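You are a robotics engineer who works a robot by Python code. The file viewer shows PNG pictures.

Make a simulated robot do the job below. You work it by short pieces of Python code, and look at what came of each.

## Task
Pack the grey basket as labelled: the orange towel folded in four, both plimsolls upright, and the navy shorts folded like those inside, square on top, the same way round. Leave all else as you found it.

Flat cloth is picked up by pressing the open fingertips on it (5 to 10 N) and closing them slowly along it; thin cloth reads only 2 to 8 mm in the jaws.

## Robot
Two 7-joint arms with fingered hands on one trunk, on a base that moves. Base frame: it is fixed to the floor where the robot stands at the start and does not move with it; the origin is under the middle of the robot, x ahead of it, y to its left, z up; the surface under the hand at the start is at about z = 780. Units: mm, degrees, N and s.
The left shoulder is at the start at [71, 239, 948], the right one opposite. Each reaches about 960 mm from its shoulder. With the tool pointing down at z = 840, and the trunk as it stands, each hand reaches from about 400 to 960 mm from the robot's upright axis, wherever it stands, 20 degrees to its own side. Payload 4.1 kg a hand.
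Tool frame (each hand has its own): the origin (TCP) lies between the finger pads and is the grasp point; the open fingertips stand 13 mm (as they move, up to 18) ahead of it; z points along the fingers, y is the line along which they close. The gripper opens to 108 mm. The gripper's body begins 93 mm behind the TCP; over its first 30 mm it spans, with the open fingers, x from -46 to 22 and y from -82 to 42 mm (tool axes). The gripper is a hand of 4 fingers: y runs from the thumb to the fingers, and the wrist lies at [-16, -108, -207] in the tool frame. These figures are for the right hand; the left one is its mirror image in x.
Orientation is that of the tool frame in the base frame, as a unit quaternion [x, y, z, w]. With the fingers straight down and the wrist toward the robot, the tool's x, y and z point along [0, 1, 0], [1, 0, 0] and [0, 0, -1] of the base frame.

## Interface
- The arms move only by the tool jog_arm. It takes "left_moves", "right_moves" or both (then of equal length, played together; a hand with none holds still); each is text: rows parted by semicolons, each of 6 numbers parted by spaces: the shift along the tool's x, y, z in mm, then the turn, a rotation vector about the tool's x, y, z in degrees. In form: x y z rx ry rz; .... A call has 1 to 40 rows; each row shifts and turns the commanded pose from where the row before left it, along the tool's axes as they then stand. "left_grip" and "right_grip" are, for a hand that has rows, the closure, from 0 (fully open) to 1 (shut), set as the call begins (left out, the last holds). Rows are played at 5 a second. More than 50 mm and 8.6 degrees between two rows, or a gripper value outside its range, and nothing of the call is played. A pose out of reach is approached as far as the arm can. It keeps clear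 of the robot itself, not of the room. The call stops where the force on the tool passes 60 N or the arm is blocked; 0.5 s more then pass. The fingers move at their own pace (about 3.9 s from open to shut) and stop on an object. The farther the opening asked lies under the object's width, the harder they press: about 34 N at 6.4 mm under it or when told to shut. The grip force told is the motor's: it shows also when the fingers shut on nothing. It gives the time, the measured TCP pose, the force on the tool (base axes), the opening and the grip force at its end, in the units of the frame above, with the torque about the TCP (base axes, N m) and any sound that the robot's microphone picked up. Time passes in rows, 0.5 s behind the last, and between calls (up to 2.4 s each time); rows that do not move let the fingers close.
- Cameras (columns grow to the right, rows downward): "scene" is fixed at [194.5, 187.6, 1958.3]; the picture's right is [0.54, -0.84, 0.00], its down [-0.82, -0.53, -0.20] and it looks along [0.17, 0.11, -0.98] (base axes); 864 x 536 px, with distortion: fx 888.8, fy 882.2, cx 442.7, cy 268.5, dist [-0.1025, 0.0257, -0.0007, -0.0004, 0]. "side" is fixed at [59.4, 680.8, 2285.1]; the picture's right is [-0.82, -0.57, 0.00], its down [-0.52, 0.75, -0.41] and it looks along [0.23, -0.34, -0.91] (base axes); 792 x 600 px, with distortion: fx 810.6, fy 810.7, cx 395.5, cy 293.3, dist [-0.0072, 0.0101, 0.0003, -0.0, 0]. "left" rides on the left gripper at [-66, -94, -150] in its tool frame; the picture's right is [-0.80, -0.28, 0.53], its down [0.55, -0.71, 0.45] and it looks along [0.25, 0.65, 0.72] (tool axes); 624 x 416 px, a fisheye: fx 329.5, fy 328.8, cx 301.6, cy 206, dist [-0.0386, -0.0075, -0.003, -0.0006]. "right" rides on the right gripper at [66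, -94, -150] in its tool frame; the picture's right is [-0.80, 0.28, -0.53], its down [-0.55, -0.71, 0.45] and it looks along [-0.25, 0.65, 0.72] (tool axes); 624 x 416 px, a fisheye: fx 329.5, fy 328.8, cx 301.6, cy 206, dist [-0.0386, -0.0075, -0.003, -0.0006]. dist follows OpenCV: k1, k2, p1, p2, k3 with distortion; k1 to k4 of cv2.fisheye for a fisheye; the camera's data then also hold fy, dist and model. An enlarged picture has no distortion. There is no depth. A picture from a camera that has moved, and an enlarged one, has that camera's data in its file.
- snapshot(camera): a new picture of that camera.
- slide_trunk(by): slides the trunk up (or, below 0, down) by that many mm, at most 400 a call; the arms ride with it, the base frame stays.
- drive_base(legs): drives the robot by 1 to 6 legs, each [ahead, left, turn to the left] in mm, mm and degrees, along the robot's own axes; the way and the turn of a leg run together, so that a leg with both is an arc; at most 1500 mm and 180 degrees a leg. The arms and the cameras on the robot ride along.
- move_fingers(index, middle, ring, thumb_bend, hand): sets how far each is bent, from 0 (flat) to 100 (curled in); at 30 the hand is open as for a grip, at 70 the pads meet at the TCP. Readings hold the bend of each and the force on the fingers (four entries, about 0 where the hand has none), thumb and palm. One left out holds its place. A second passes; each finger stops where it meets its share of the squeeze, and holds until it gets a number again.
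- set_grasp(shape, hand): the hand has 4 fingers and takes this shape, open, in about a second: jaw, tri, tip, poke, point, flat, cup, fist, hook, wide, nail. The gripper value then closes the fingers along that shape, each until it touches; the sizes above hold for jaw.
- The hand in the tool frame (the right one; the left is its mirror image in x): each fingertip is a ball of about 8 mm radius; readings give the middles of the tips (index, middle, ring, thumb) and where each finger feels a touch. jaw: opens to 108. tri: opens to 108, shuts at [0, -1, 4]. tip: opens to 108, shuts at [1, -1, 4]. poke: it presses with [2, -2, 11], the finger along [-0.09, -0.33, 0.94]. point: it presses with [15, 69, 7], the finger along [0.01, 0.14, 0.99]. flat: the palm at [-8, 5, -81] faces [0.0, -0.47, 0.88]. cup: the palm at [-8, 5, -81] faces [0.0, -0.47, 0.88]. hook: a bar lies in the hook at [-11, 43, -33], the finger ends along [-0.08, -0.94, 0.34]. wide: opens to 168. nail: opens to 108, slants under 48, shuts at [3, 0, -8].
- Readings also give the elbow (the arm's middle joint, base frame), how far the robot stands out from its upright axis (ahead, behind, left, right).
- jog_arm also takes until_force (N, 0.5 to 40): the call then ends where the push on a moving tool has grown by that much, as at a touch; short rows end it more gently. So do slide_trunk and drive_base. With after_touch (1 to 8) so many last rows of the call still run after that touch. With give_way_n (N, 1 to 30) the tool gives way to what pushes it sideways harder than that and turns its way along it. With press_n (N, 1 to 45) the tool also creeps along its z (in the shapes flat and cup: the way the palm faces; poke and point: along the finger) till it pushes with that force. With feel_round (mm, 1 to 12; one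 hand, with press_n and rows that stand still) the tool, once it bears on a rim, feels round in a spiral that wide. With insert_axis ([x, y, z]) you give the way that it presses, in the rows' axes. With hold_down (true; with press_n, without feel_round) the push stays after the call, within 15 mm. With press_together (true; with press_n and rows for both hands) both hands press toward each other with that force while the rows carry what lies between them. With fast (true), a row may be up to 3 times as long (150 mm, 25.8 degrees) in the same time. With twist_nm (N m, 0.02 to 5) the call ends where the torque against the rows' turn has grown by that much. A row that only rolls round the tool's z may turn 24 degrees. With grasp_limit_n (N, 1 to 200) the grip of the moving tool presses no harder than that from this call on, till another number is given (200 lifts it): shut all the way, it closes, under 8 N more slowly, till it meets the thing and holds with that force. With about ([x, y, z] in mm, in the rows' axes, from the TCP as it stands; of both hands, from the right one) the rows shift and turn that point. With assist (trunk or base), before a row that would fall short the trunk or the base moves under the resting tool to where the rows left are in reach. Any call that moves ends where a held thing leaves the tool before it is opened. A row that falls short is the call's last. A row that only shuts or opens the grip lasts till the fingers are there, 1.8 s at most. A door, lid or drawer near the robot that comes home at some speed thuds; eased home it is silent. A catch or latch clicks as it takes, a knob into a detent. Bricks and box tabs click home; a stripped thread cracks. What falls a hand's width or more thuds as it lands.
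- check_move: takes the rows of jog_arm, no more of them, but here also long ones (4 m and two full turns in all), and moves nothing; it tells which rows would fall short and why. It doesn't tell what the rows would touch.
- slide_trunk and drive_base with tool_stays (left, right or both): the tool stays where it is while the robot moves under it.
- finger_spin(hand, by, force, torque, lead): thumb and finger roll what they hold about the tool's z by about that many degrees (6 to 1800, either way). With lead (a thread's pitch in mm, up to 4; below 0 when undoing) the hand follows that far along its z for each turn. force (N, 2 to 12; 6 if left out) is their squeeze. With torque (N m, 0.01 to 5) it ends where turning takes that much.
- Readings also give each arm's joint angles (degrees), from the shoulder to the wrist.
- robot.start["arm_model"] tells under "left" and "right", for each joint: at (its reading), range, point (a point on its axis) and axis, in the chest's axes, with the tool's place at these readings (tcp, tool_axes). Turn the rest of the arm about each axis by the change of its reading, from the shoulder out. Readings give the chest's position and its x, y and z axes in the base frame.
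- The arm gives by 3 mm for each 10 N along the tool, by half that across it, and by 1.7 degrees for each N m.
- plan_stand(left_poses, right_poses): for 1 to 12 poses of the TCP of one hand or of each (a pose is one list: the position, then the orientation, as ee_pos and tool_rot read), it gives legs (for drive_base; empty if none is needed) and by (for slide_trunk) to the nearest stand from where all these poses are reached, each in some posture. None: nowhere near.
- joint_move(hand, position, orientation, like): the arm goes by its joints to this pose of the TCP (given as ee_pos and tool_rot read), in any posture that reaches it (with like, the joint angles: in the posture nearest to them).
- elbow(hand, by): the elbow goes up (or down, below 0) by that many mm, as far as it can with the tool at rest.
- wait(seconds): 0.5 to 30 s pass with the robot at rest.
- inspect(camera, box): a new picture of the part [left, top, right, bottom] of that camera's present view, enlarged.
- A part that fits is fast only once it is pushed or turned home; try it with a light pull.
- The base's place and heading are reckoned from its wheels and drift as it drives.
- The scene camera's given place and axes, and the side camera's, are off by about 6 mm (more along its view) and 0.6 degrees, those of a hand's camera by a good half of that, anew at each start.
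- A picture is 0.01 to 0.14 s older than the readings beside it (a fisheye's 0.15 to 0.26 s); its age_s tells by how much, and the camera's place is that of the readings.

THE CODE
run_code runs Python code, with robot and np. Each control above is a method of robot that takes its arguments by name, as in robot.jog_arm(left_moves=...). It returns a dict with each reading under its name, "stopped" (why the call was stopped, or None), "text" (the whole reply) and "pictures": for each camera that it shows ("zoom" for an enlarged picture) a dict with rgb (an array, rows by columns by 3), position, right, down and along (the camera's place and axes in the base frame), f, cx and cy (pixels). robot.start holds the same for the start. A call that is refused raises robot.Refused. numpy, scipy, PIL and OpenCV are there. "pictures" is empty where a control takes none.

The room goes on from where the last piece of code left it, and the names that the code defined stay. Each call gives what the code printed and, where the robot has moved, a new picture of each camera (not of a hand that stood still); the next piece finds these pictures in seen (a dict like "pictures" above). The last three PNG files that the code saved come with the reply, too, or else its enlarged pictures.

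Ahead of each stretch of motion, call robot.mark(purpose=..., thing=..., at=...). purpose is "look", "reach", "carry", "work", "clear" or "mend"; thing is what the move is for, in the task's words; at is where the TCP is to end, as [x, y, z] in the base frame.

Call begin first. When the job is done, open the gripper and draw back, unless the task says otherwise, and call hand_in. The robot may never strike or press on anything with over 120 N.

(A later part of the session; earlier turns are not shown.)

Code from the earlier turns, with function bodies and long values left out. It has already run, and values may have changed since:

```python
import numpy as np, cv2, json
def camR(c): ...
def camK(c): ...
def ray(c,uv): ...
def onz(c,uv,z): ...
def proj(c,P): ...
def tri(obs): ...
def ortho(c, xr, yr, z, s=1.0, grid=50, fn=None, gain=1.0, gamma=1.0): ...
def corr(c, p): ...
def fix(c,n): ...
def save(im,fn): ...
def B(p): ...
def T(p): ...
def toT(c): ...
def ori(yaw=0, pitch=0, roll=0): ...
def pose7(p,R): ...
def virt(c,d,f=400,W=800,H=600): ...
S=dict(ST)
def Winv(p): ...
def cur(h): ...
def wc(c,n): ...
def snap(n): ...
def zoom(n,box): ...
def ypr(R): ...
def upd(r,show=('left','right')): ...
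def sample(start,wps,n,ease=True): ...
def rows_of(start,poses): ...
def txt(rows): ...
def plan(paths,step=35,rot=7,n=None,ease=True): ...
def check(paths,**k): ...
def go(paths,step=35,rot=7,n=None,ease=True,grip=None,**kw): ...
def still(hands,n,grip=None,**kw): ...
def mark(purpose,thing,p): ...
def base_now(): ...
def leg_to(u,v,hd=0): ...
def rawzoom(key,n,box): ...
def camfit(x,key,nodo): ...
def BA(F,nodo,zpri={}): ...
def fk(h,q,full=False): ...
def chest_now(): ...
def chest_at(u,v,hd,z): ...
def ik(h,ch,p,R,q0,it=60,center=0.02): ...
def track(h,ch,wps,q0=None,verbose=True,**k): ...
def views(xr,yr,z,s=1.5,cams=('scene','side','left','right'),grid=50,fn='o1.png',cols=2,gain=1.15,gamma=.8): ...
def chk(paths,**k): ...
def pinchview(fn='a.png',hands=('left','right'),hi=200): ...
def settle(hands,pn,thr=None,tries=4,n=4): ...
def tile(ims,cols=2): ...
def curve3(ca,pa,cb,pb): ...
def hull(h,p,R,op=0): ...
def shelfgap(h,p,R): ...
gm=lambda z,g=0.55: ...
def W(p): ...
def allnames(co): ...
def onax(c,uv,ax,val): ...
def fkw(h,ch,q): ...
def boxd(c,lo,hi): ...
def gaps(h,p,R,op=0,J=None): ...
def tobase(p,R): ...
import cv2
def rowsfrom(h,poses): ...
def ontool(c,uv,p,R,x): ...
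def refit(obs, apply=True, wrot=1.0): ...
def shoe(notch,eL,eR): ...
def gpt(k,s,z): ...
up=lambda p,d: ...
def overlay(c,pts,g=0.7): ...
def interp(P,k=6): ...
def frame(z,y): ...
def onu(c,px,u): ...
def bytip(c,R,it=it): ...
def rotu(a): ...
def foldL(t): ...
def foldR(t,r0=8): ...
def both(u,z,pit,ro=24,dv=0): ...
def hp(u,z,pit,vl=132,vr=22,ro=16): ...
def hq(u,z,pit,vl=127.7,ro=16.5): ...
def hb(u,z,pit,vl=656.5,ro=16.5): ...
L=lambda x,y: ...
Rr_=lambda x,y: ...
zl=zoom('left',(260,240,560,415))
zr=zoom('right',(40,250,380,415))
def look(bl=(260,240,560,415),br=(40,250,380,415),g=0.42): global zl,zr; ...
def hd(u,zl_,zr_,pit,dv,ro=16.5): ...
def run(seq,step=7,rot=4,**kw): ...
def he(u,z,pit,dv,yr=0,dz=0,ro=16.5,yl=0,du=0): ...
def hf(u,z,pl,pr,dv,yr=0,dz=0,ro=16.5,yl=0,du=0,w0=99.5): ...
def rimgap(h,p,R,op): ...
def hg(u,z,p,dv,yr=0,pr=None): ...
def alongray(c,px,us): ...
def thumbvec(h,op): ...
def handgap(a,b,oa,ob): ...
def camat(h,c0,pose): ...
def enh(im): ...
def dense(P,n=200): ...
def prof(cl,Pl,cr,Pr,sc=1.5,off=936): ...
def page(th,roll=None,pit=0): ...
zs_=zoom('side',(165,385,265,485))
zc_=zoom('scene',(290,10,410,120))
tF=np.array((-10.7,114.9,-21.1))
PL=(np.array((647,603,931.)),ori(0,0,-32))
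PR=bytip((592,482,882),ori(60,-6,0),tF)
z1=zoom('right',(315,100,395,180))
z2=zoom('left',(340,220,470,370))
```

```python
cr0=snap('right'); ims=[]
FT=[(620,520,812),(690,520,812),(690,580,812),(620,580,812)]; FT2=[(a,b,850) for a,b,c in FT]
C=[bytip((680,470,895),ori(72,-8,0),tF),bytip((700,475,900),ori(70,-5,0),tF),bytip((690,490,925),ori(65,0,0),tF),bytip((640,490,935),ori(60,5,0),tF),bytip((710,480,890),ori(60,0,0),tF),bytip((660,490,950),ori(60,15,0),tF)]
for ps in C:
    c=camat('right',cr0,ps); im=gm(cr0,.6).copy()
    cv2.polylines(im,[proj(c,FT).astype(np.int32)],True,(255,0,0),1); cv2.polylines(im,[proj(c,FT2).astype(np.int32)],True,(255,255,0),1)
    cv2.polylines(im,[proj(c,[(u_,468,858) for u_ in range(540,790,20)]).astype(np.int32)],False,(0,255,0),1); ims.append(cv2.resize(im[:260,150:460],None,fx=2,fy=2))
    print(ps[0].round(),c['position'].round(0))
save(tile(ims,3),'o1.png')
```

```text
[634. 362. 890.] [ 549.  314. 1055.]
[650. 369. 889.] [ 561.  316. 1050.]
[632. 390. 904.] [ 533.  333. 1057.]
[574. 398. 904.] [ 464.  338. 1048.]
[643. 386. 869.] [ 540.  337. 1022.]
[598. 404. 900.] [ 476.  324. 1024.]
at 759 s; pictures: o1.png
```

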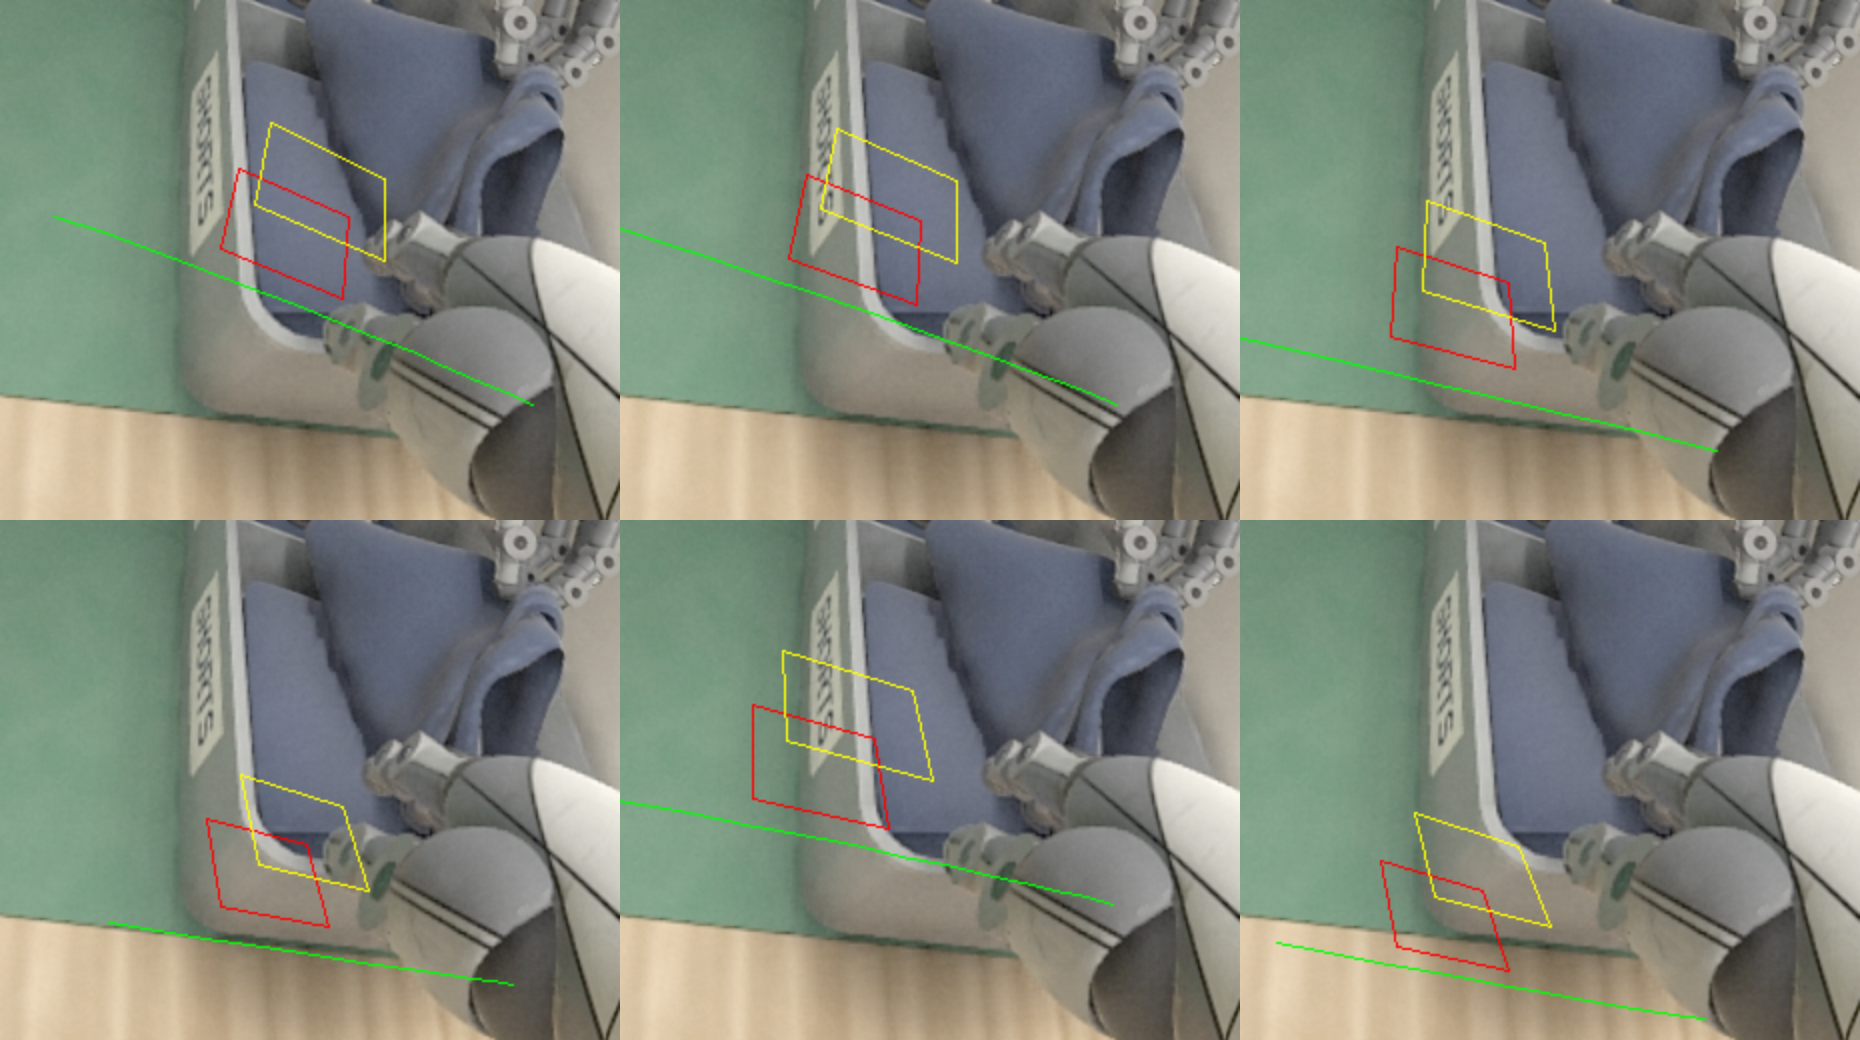

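```python
PR=bytip((640,472,915),ori(55,10,0),tF); c=camat('right',cr0,PR); print(c['position'],proj(c,FT).round(),proj(c,FT2).round())
mark('look','navy shorts (tucked hem corner)',PR[0])
r=go({'right':[PR]},step=16,rot=5)
uv=proj(snap('right'),[(650,545,840)])[0]
z1=zoom('right',(uv[0]-50,uv[1]-55,uv[0]+50,uv[1]+45)); z2=zoom('right',(uv[0]-110,uv[1]-140,uv[0]+110,uv[1]+80))
save(tile([enh(cv2.resize(gm(z1,0.36),None,fx=1.4,fy=1.4)),enh(cv2.resize(gm(z2,0.36),None,fx=1.4,fy=1.4))]),'o2.png')
```

```text
[ 446.4  328.2 1008.8] [[260. 176.]
 [313. 185.]
 [297. 146.]
 [247. 134.]] [[281. 150.]
 [334. 164.]
 [315. 125.]
 [265. 109.]]
t 760.8 stopped: None
  > right joints allow a turn about the tool's z of: [10.0, -150.0]
  right [568.4 387.1 874.8] ypr [54.8 10.1 -0.1] F [0.6, -2.1, -0.9] open 103.6 gf 0.0 ff [0.0, 0.1, 0.0, 0.0, 0.0, 0.0] elb [ 178.  135. 1106.]
at 761 s; pictures: scene, right, side, o2.png
```

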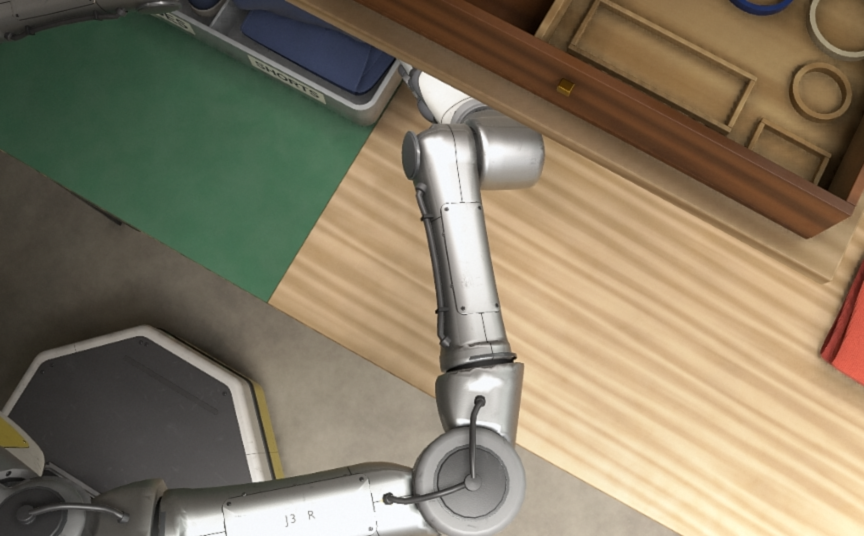

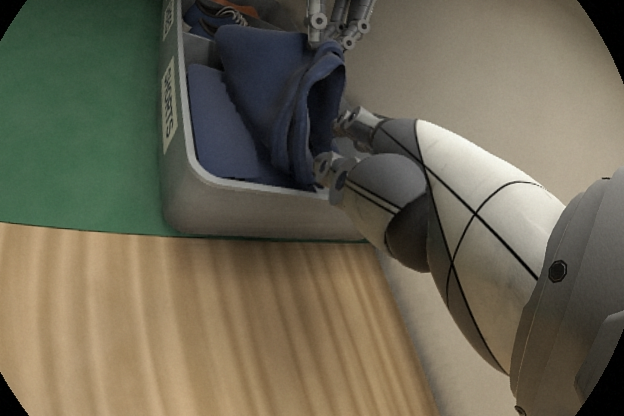

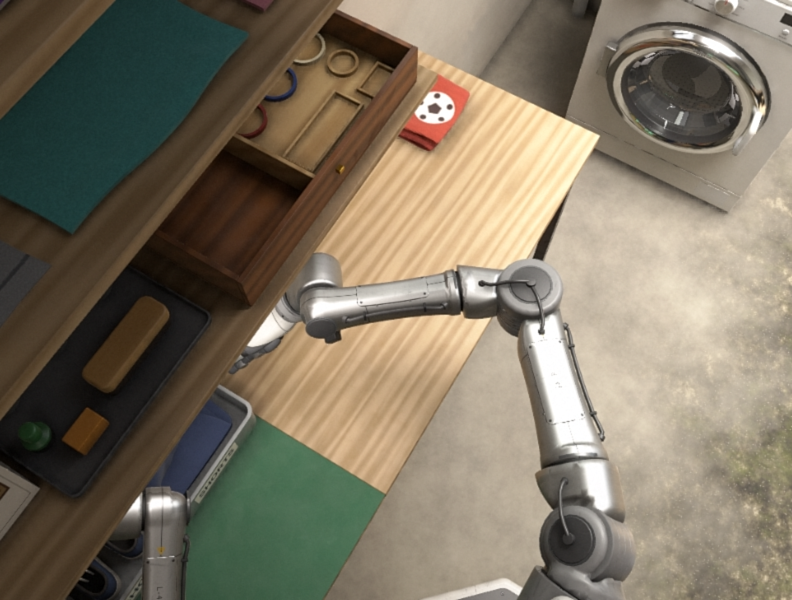

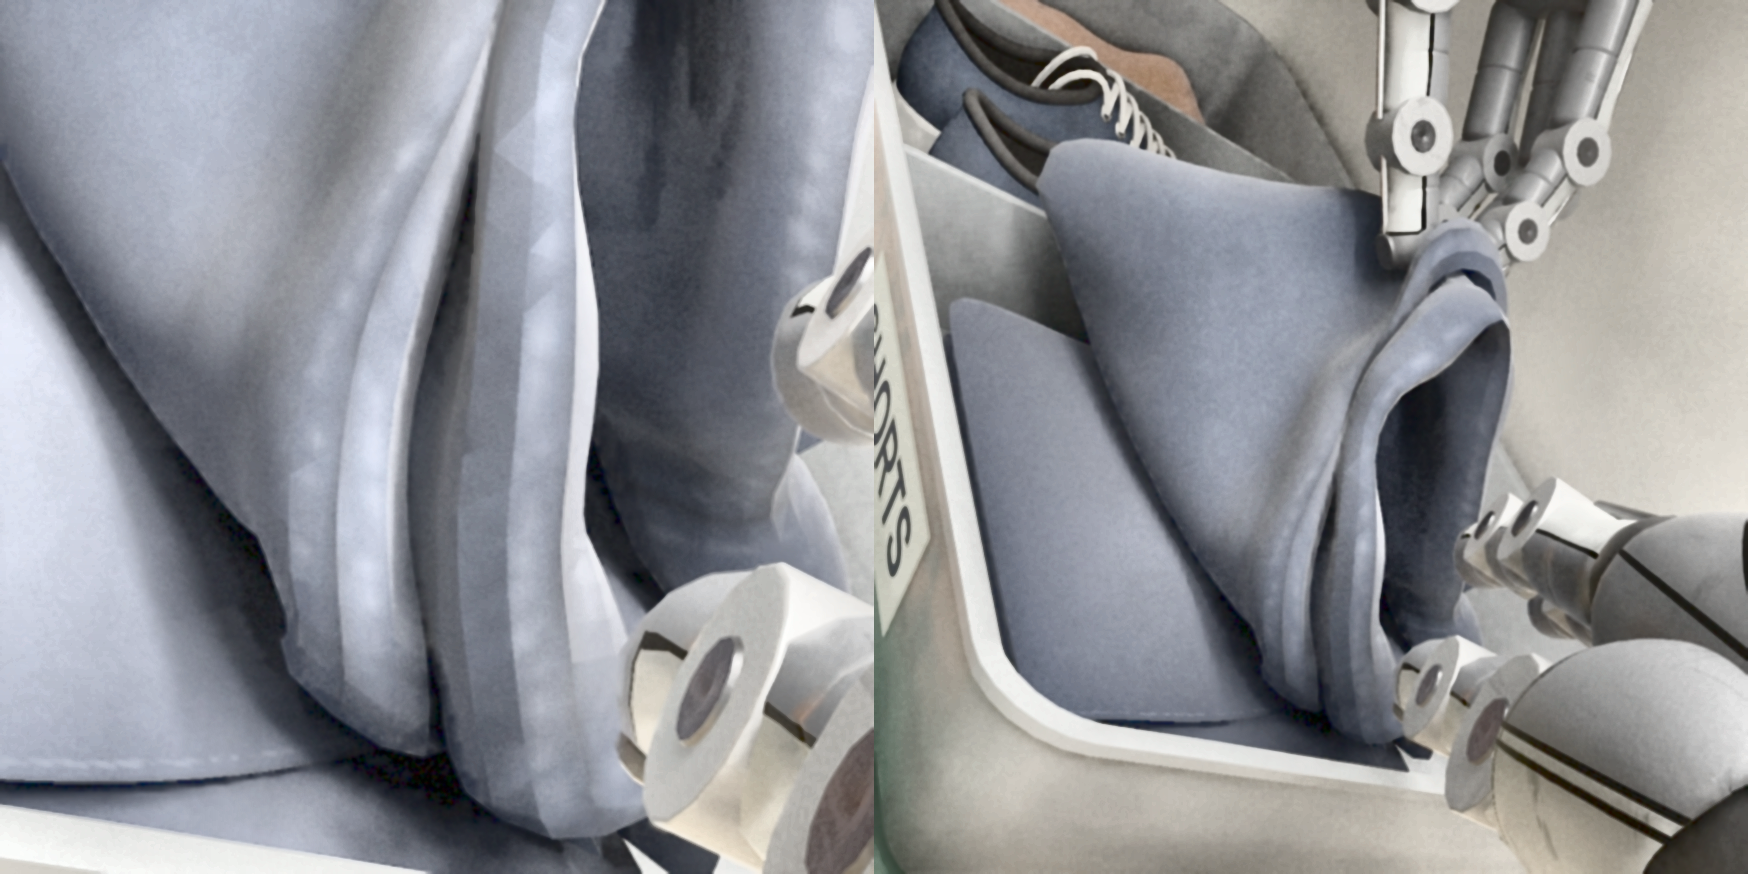

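```python
for a,b in [((288,672),(1457,582)),((425,752),(1500,624)),((283,635),(1455,570))]:
    print(tri([(z1,(a[0]/1.4,a[1]/1.4)),(zr,Rr_(*b))]))
for px in [(288,672),(425,752),(255,535),(130,375),(560,835),(620,830)]:
    print(px,[onz(z1,(px[0]/1.4,px[1]/1.4),z_).round().tolist() for z_ in (812,825,840)])
z3=zoom('right',(262,150,322,200)); im=gm(z3,0.3); save(enh(cv2.resize(im,None,fx=1.8,fy=1.8)),'o1.png')
```

```text
(array([642.8, 538.9, 811.3]), [0.1, 0.1])
(array([650.3, 519.5, 820.6]), [1.0, 1.0])
(array([636.5, 537.5, 818.5]), [0.3, 0.3])
(288, 672) [[642.0, 538.0, 812.0], [629.0, 524.0, 825.0], [614.0, 508.0, 840.0]]
(425, 752) [[661.0, 529.0, 812.0], [647.0, 515.0, 825.0], [631.0, 500.0, 840.0]]
(255, 535) [[645.0, 563.0, 812.0], [632.0, 547.0, 825.0], [616.0, 529.0, 840.0]]
(130, 375) [[632.0, 589.0, 812.0], [620.0, 572.0, 825.0], [606.0, 552.0, 840.0]]
(560, 835) [[680.0, 518.0, 812.0], [665.0, 505.0, 825.0], [647.0, 491.0, 840.0]]
(620, 830) [[693.0, 521.0, 812.0], [677.0, 508.0, 825.0], [658.0, 494.0, 840.0]]
at 761 s; pictures: o1.png
```

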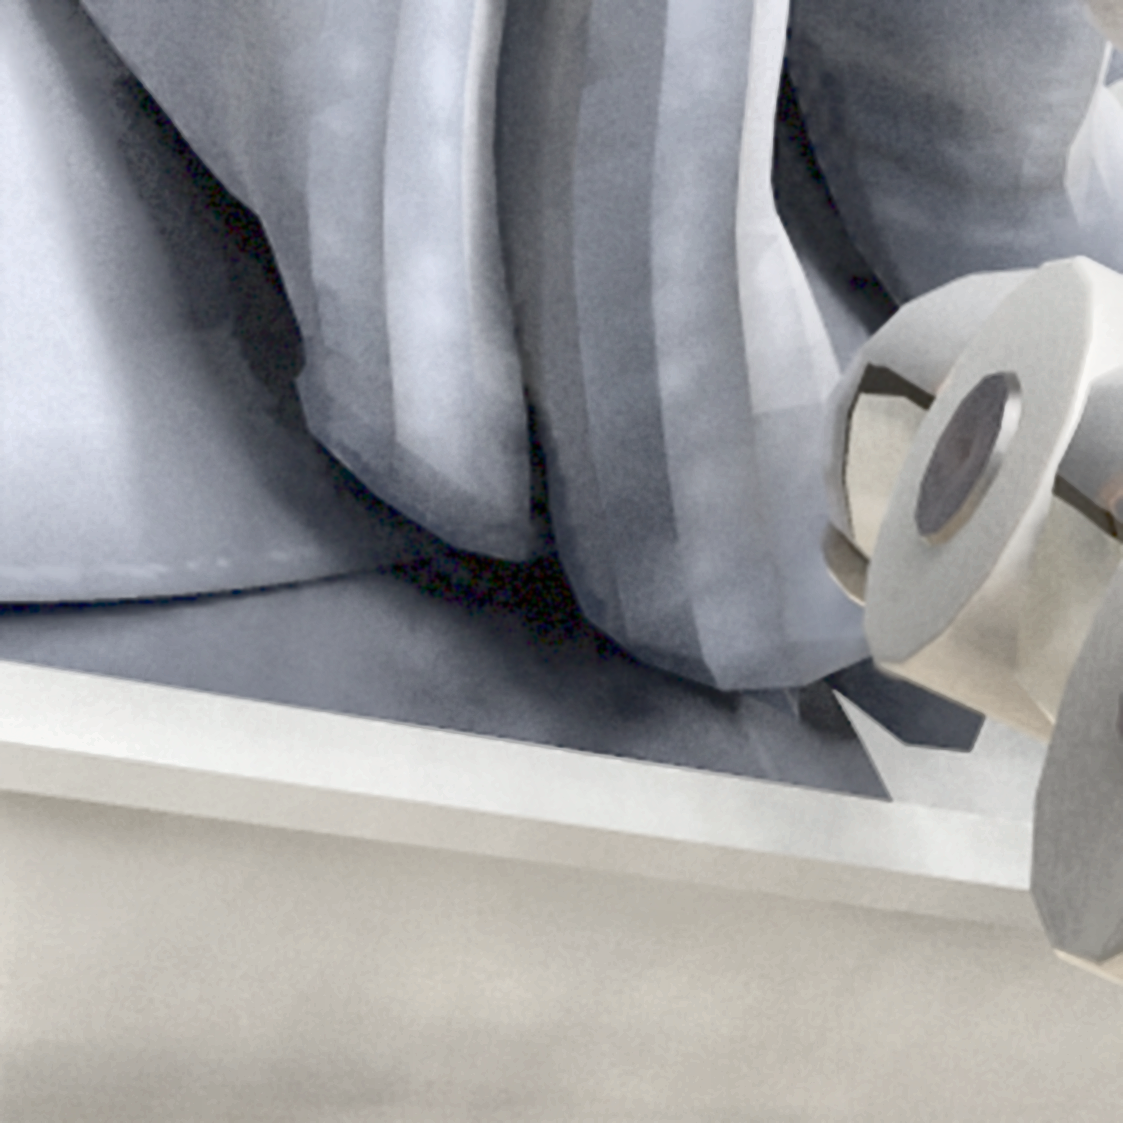

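```python
PLs=[(np.array((668,601,941.)),ori(0,4,-32)),(np.array((692,598,948.)),ori(0,8,-32))]
PRs=[bytip((652,470,915),ori(55,9,0),tF),bytip((672,468,915),ori(55,7,0),tF)]
print(rimgap('left',*PLs[-1],7),shelfgap('left',*PLs[-1]))
mark('mend','navy shorts (tucked hem corner)',PLs[-1][0])
r=run(list(zip(PLs,PRs)),step=8,rot=4)
def lookR(P,w=50):
    global z1,z2
    uv=proj(snap('right'),[P])[0]
    z1=zoom('right',(uv[0]-w,uv[1]-w,uv[0]+w,uv[1]+w)); z2=zoom('right',(uv[0]-110,max(uv[1]-150,0),uv[0]+110,uv[1]+70))
    save(tile([enh(cv2.resize(gm(z1,0.36),None,fx=1.4,fy=1.4)),enh(cv2.resize(gm(z2,0.36),None,fx=1.4,fy=1.4))]),'o2.png')
lookR((675,545,835))
```

```text
{'front': (150, 7), 'right': (142, 0), 'div': (120, 1), 'far': (49, 4)} (143, 10)
8 ['every row is in reach']
t 763.7 stopped: None
  > left joints allow a turn about the tool's z of: [40.0, -70.0]
  > right joints allow a turn about the tool's z of: [200.0, -60.0]
  left [691.8 597.5 948.1] ypr [  0.1   8.4 -31.9] F [0.0, 2.9, 0.9] open 6.2 gf 11.9 ff [0.1, 0.0, 0.0, 0.1, 0.0, 0.0] elb [ 303.  933. 1005.]
  right [599.4 383.5 879.8] ypr [55.   7.1 -0. ] F [0.0, -2.1, -1.0] open 103.6 gf 0.0 ff [0.1, 0.1, 0.0, 0.0, 0.0, 0.1] elb [ 206.  159. 1109.]
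at 764 s; pictures: scene, right, left, side, o2.png
```

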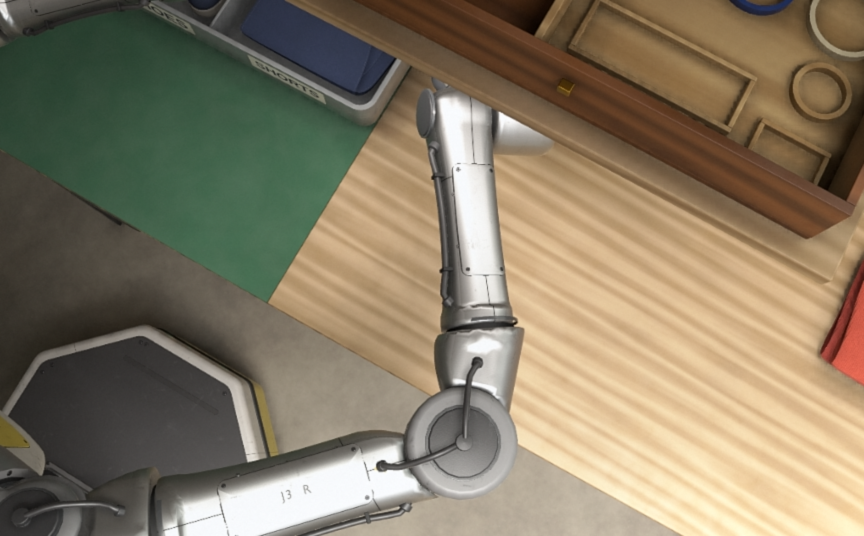

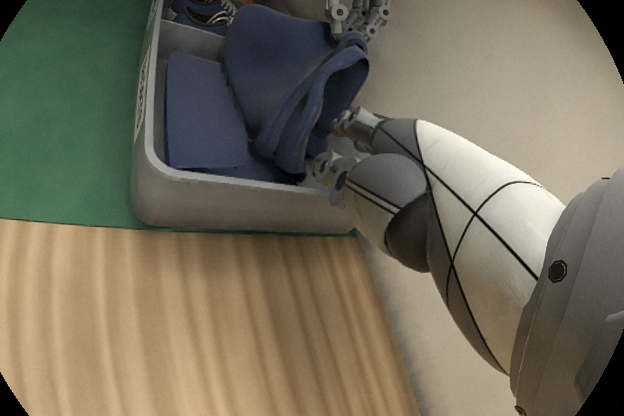

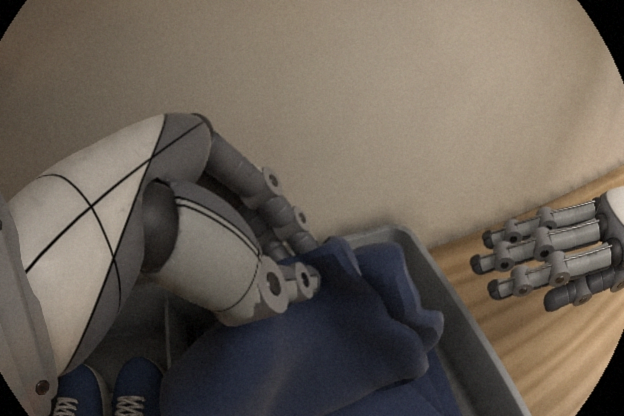

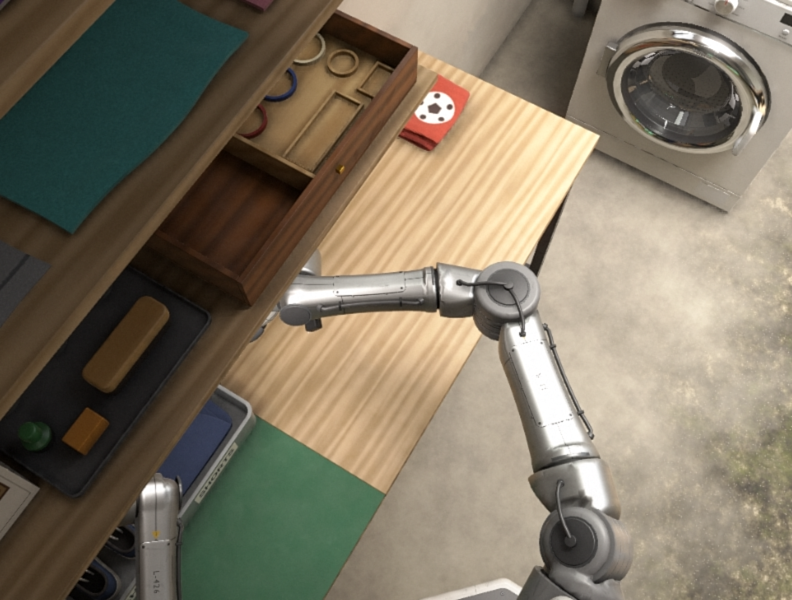

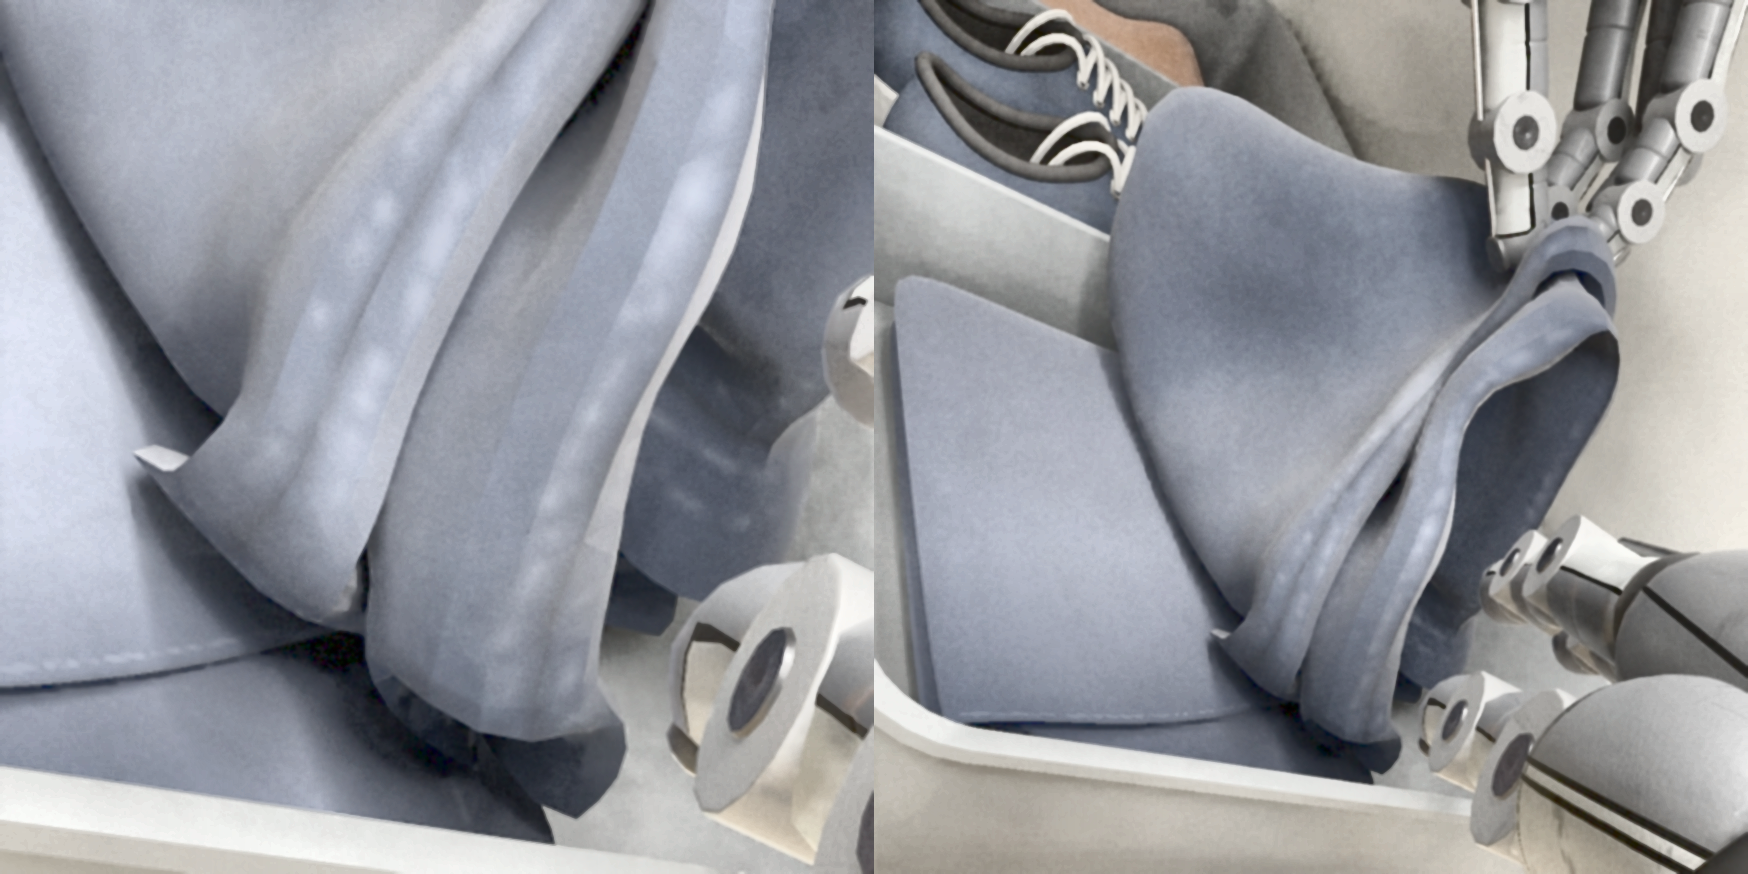

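```python
for px in [(137,455),(180,465),(225,420),(260,570),(345,612),(378,520),(375,680),(480,738),(600,690),(580,815)]:
    print(px,[onz(z1,(px[0]/1.4,px[1]/1.4),z_).round().tolist() for z_ in (812,822,835)])
zl=zoom('left',(330,220,480,415)); z3=zoom('right',(236,128,316,196))
save(tile([enh(cv2.resize(gm(z3,0.33),None,fx=1.4,fy=1.4)),enh(cv2.resize(gm(zl,0.36),None,fx=1.4,fy=1.4))]),'o1.png')
print(z1['position'],zl['position'])
```

```text
(137, 455) [[645.0, 558.0, 812.0], [637.0, 547.0, 822.0], [627.0, 533.0, 835.0]]
(180, 465) [[652.0, 558.0, 812.0], [643.0, 547.0, 822.0], [633.0, 533.0, 835.0]]
(225, 420) [[661.0, 569.0, 812.0], [653.0, 557.0, 822.0], [641.0, 542.0, 835.0]]
(260, 570) [[659.0, 542.0, 812.0], [651.0, 532.0, 822.0], [640.0, 519.0, 835.0]]
(345, 612) [[671.0, 538.0, 812.0], [662.0, 528.0, 822.0], [650.0, 515.0, 835.0]]
(378, 520) [[682.0, 557.0, 812.0], [672.0, 546.0, 822.0], [660.0, 531.0, 835.0]]
(375, 680) [[673.0, 527.0, 812.0], [663.0, 518.0, 822.0], [652.0, 505.0, 835.0]]
(480, 738) [[687.0, 520.0, 812.0], [677.0, 511.0, 822.0], [665.0, 499.0, 835.0]]
(600, 690) [[712.0, 533.0, 812.0], [701.0, 523.0, 822.0], [687.0, 511.0, 835.0]]
(580, 815) [[700.0, 510.0, 812.0], [690.0, 501.0, 822.0], [676.0, 490.0, 835.0]]
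[ 481.4  329.  1020.4] [ 577.1  620.4 1091.3]
at 764 s; pictures: o1.png
```

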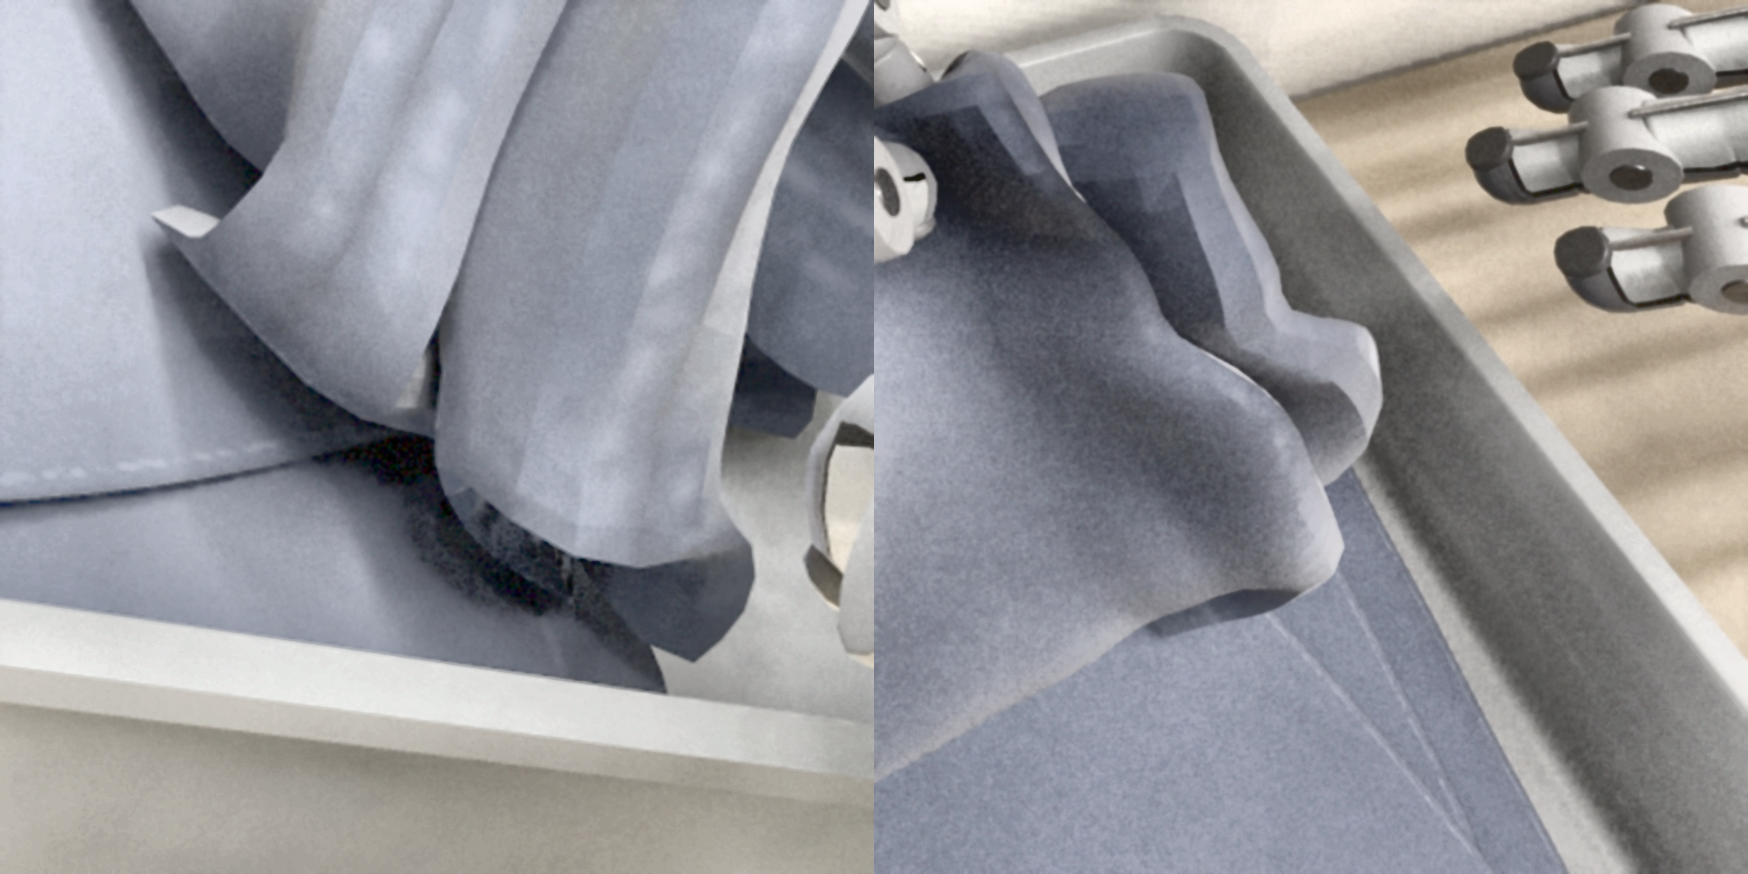

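```python
print('tip',tri([(z3,(153/1.4,215/1.4)),(zl,((1147-874)/1.4,627/1.4))]))
print('edge low',tri([(z3,(330/1.4,400/1.4)),(zl,((1290-874)/1.4,602/1.4))]))
print('edge',tri([(z3,(430/1.4,345/1.4)),(zl,((1342-874)/1.4,548/1.4))]))
print('upper leg',tri([(z3,(720/1.4,490/1.4)),(zl,((1378-874)/1.4,370/1.4))]))
print('upper leg2',tri([(z3,(640/1.4,565/1.4)),(zl,((1365-874)/1.4,445/1.4))]))
```

```text
tip (array([643.7, 555.4, 814.7]), [0.8, 0.8])
edge low (array([641.7, 522.6, 826.9]), [5.6, 5.6])
edge (array([641.6, 513.7, 844.9]), [3.6, 3.6])
upper leg (array([664.4, 490.9, 857. ]), [1.1, 1.1])
upper leg2 (array([660.2, 493.7, 842.3]), [4.0, 4.0])
at 764 s; pictures: none, as the robot has not moved
```

```python
za=zoom('left',(465,180,624,339)); zb=zoom('right',(300,95,460,285))
save(tile([cv2.resize(gm(za,0.6),None,fx=1.4,fy=1.4),cv2.resize(gm(zb,0.6),None,fx=1.4,fy=1.4)]),'o1.png')
```

```text
at 764 s; pictures: o1.png
```

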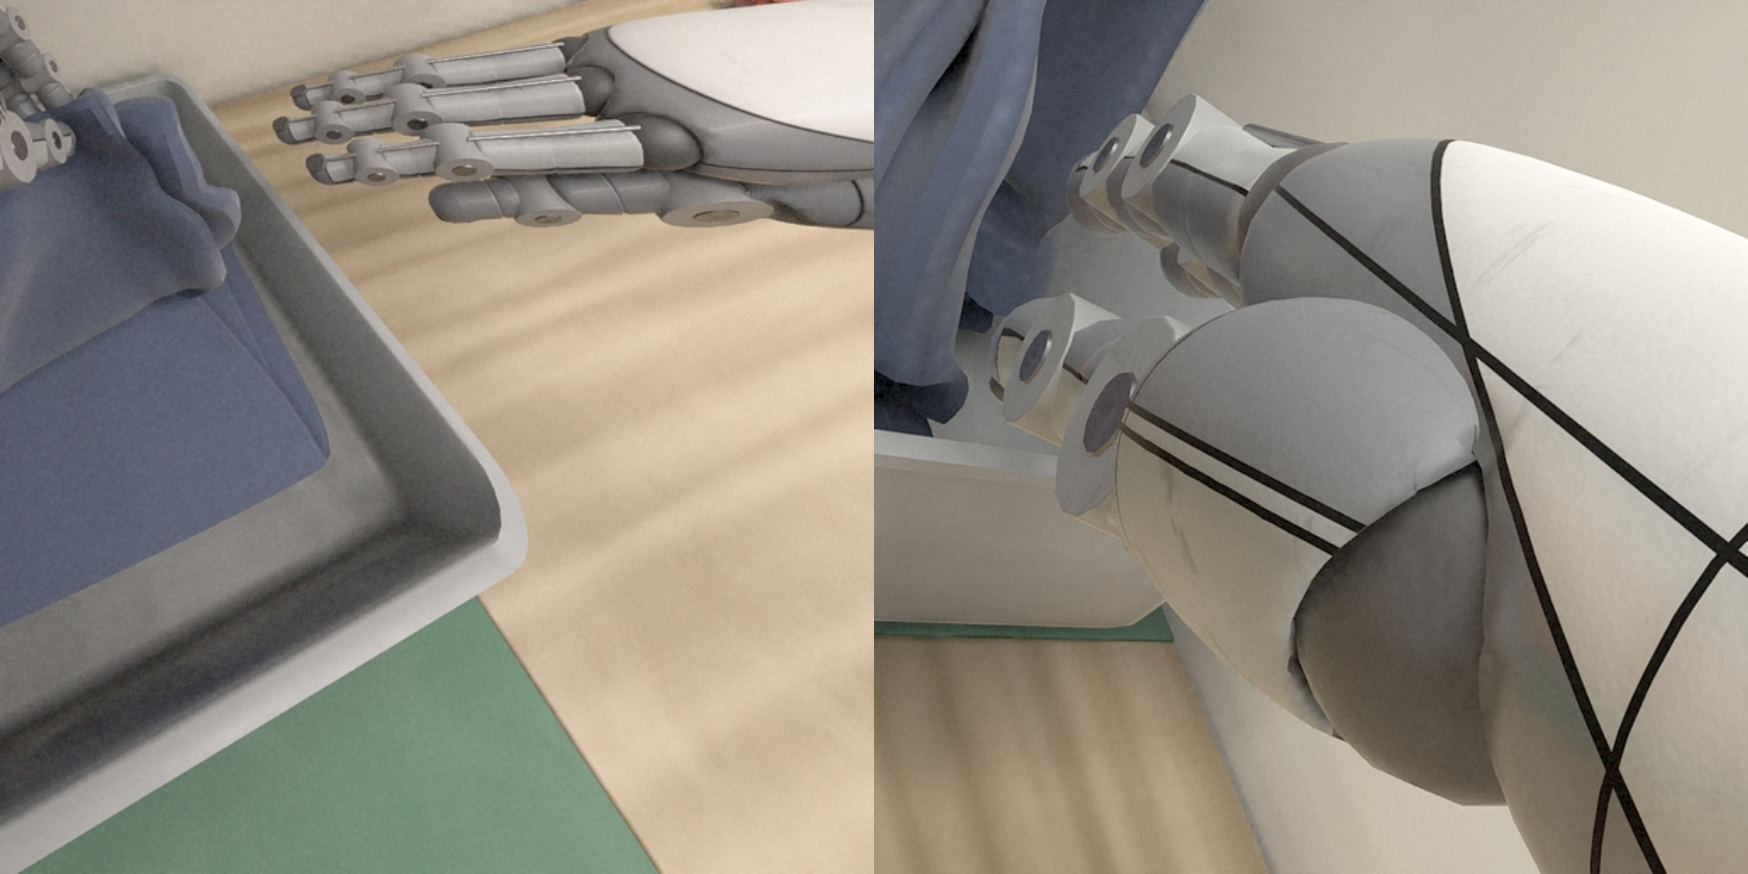

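```python
p,R=cur('right')
for n_,a,b in [('thumb IP',(547,218),(1035,355)),('thumb MCP',(716,216),(1108,413)),('index DIP',(375,177),(1108,155)),('index PIP',(464,171),(1157,146))]:
    X,e=tri([(za,(a[0]/1.4,a[1]/1.4)),(zb,((b[0]-874)/1.4,b[1]/1.4))]); print(n_,(R.T@(X-p)).round(1),e)
print(S['right_fingertips'])
```

```text
thumb IP [ 23.8  35.5 -46.1] [0.2, 0.2]
thumb MCP [ 23.5   6.  -69.8] [0.1, 0.1]
index DIP [ 22.4  93.  -40.5] [0.3, 0.3]
index PIP [ 23.   71.9 -59.1] [0.3, 0.3]
[[12.8, 104.7, -26.8], [-10.7, 114.9, -21.1], [-34.6, 104.9, -26.0], [13.7, 54.2, -29.9]]
at 764 s; pictures: none, as the robot has not moved
```

```python
def seg(a,b,ra,rb,n=4): return [(np.array(a)*(1-t)+np.array(b)*t,ra*(1-t)+rb*t) for t in np.linspace(0,1,n)]
FH=[]
for x,dy in((12.8,0),(-10.7,8),(-34.6,0)):
    tip=np.array({12.8:(12.8,104.7,-26.8),-10.7:(-10.7,114.9,-21.1),-34.6:(-34.6,104.9,-26)}[x])
    FH+=seg(tip,(x,72+dy,-59),9,13,5)+seg((x,72+dy,-59),(x*.95,36,-92),13,15,4)
FH+=seg((13.7,54,-30),(13.5,35.5,-46),9,14,3)+seg((13.5,35.5,-46),(12,6,-70),14,20,4)+seg((12,6,-70),(5,-28,-100),20,27,4)
FH+=seg((-32,30,-98),(-30,-30,-140),19,24,4)+seg((0,25,-102),(-5,-40,-148),22,30,4)+[(np.array((-16,-75,-175.)),46),(np.array((-16,-108,-207.)),62),(np.array((66,-94,-150.)),25)]
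def fgap(p,R,Lp=None):
    H=[(p+R@c,r) for c,r in FH]; o={}
    f=[(np.hypot(max(abs(c[0]-524.5)-3.5,0),max(c[2]-858,0)) if c[1]>455 else np.linalg.norm((max(abs(c[0]-524.5)-3.5,0),455-c[1],max(c[2]-858,0))))-r for c,r in H]
    s=[np.linalg.norm((max(521-c[0],0),max(abs(c[1]-464.5)-3.5,0),max(c[2]-858,0)))-r for c,r in H]
    cn=[np.linalg.norm((c[0]-534,c[1]-474,max(c[2]-858,0)))-r for c,r in H]
    o={'front':round(min(f)),'right':round(min(s)),'corner':round(min(cn)),'low':round(min(c[2]-r for c,r in H[27:]))}
    if Lp is not None: o['left']=round(min(np.linalg.norm(c-d)-r-q for c,r in H for d,q in hull('left',*Lp,7)))
    return o
def LP(u,v,z,pit=0,ro=-32): return (np.array((u,v,z),float),ori(0,pit,ro))
def RP(u,v,z,yw,pit,ro=0): return bytip((u,v,z),ori(yw,pit,ro),tF)
seqA=[(LP(692,598,948,8),RP(630,495,895,42,-5)),(LP(692,598,948,8),RP(618,535,862,28,-13)),(LP(692,598,948,8),RP(622,558,834,22,-17)),(LP(692,598,948,8),RP(630,559,824,20,-16))]
seqB=[(LP(688,599,948,7),RP(648,551,823,20,-11)),(LP(676,601,947,4),RP(668,542,823,20,-5)),(LP(661,604,945,1),RP(686,533,820,20,0)),(LP(650,607,942,0),RP(700,526,817,20,3))]
for l,r_ in seqA+seqB: print(fgap(*r_,l),round(np.linalg.norm(l[0]-(r_[0]+r_[1]@tF))))
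chk({'left':[s[0] for s in seqA+seqB],'right':[s[1] for s in seqA+seqB]},step=14,rot=6)
```

```text
{'front': 57, 'right': 34, 'corner': 53, 'low': 900, 'left': 104} 131
{'front': 29, 'right': 34, 'corner': 54, 'low': 875, 'left': 94} 130
{'front': 17, 'right': 48, 'corner': 69, 'low': 851, 'left': 76} 140
{'front': 15, 'right': 47, 'corner': 67, 'low': 840, 'left': 73} 144
{'front': 19, 'right': 37, 'corner': 53, 'low': 834, 'left': 84} 140
{'front': 20, 'right': 26, 'corner': 38, 'low': 828, 'left': 76} 138
{'front': 17, 'right': 13, 'corner': 22, 'low': 820, 'left': 76} 146
{'front': 15, 'right': 4, 'corner': 14, 'low': 814, 'left': 80} 157
32 rows: ['every row is in reach']
at 764 s; pictures: scene, side
```

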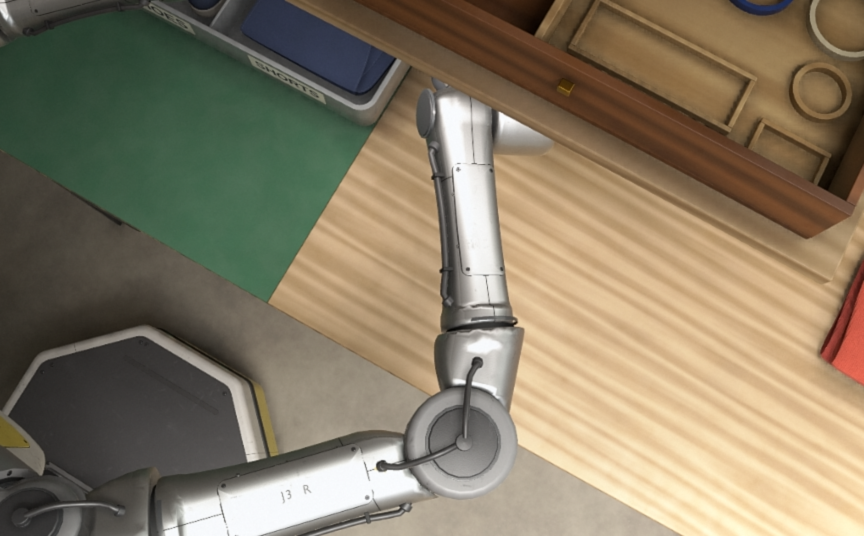

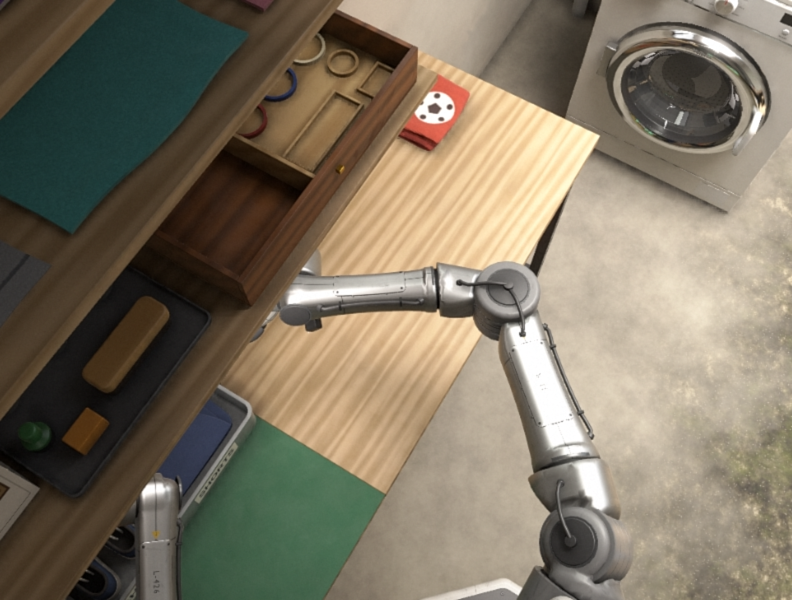

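```python
mark('mend','navy shorts (tucked hem corner)',seqA[-1][1][0])
r=go({'right':[s[1] for s in seqA]},step=16,rot=6)
p,R=cur('right'); print([(p+R@np.array(t)).round(1).tolist() for t in S['right_fingertips']])
look(bl=(330,230,520,415),br=(280,60,420,200),g=0.38)
```

```text
t 768.3 stopped: None
  > right joints allow a turn about the tool's z of: [60.0, -110.0]
  right [516.7 528.6 834.7] ypr [ 20.2 -16.2   0.1] F [0.0, -2.2, 0.2] open 103.6 gf 0.1 ff [0.1, 0.0, 0.0, 0.1, 0.0, 0.0] elb [ 265.  229. 1113.]
[[613.7, 577.8, 831.3], [629.5, 558.6, 822.9], [629.9, 533.3, 830.3], [568.7, 562.2, 848.3]]
at 768 s; pictures: scene, right, side, o1.png
```

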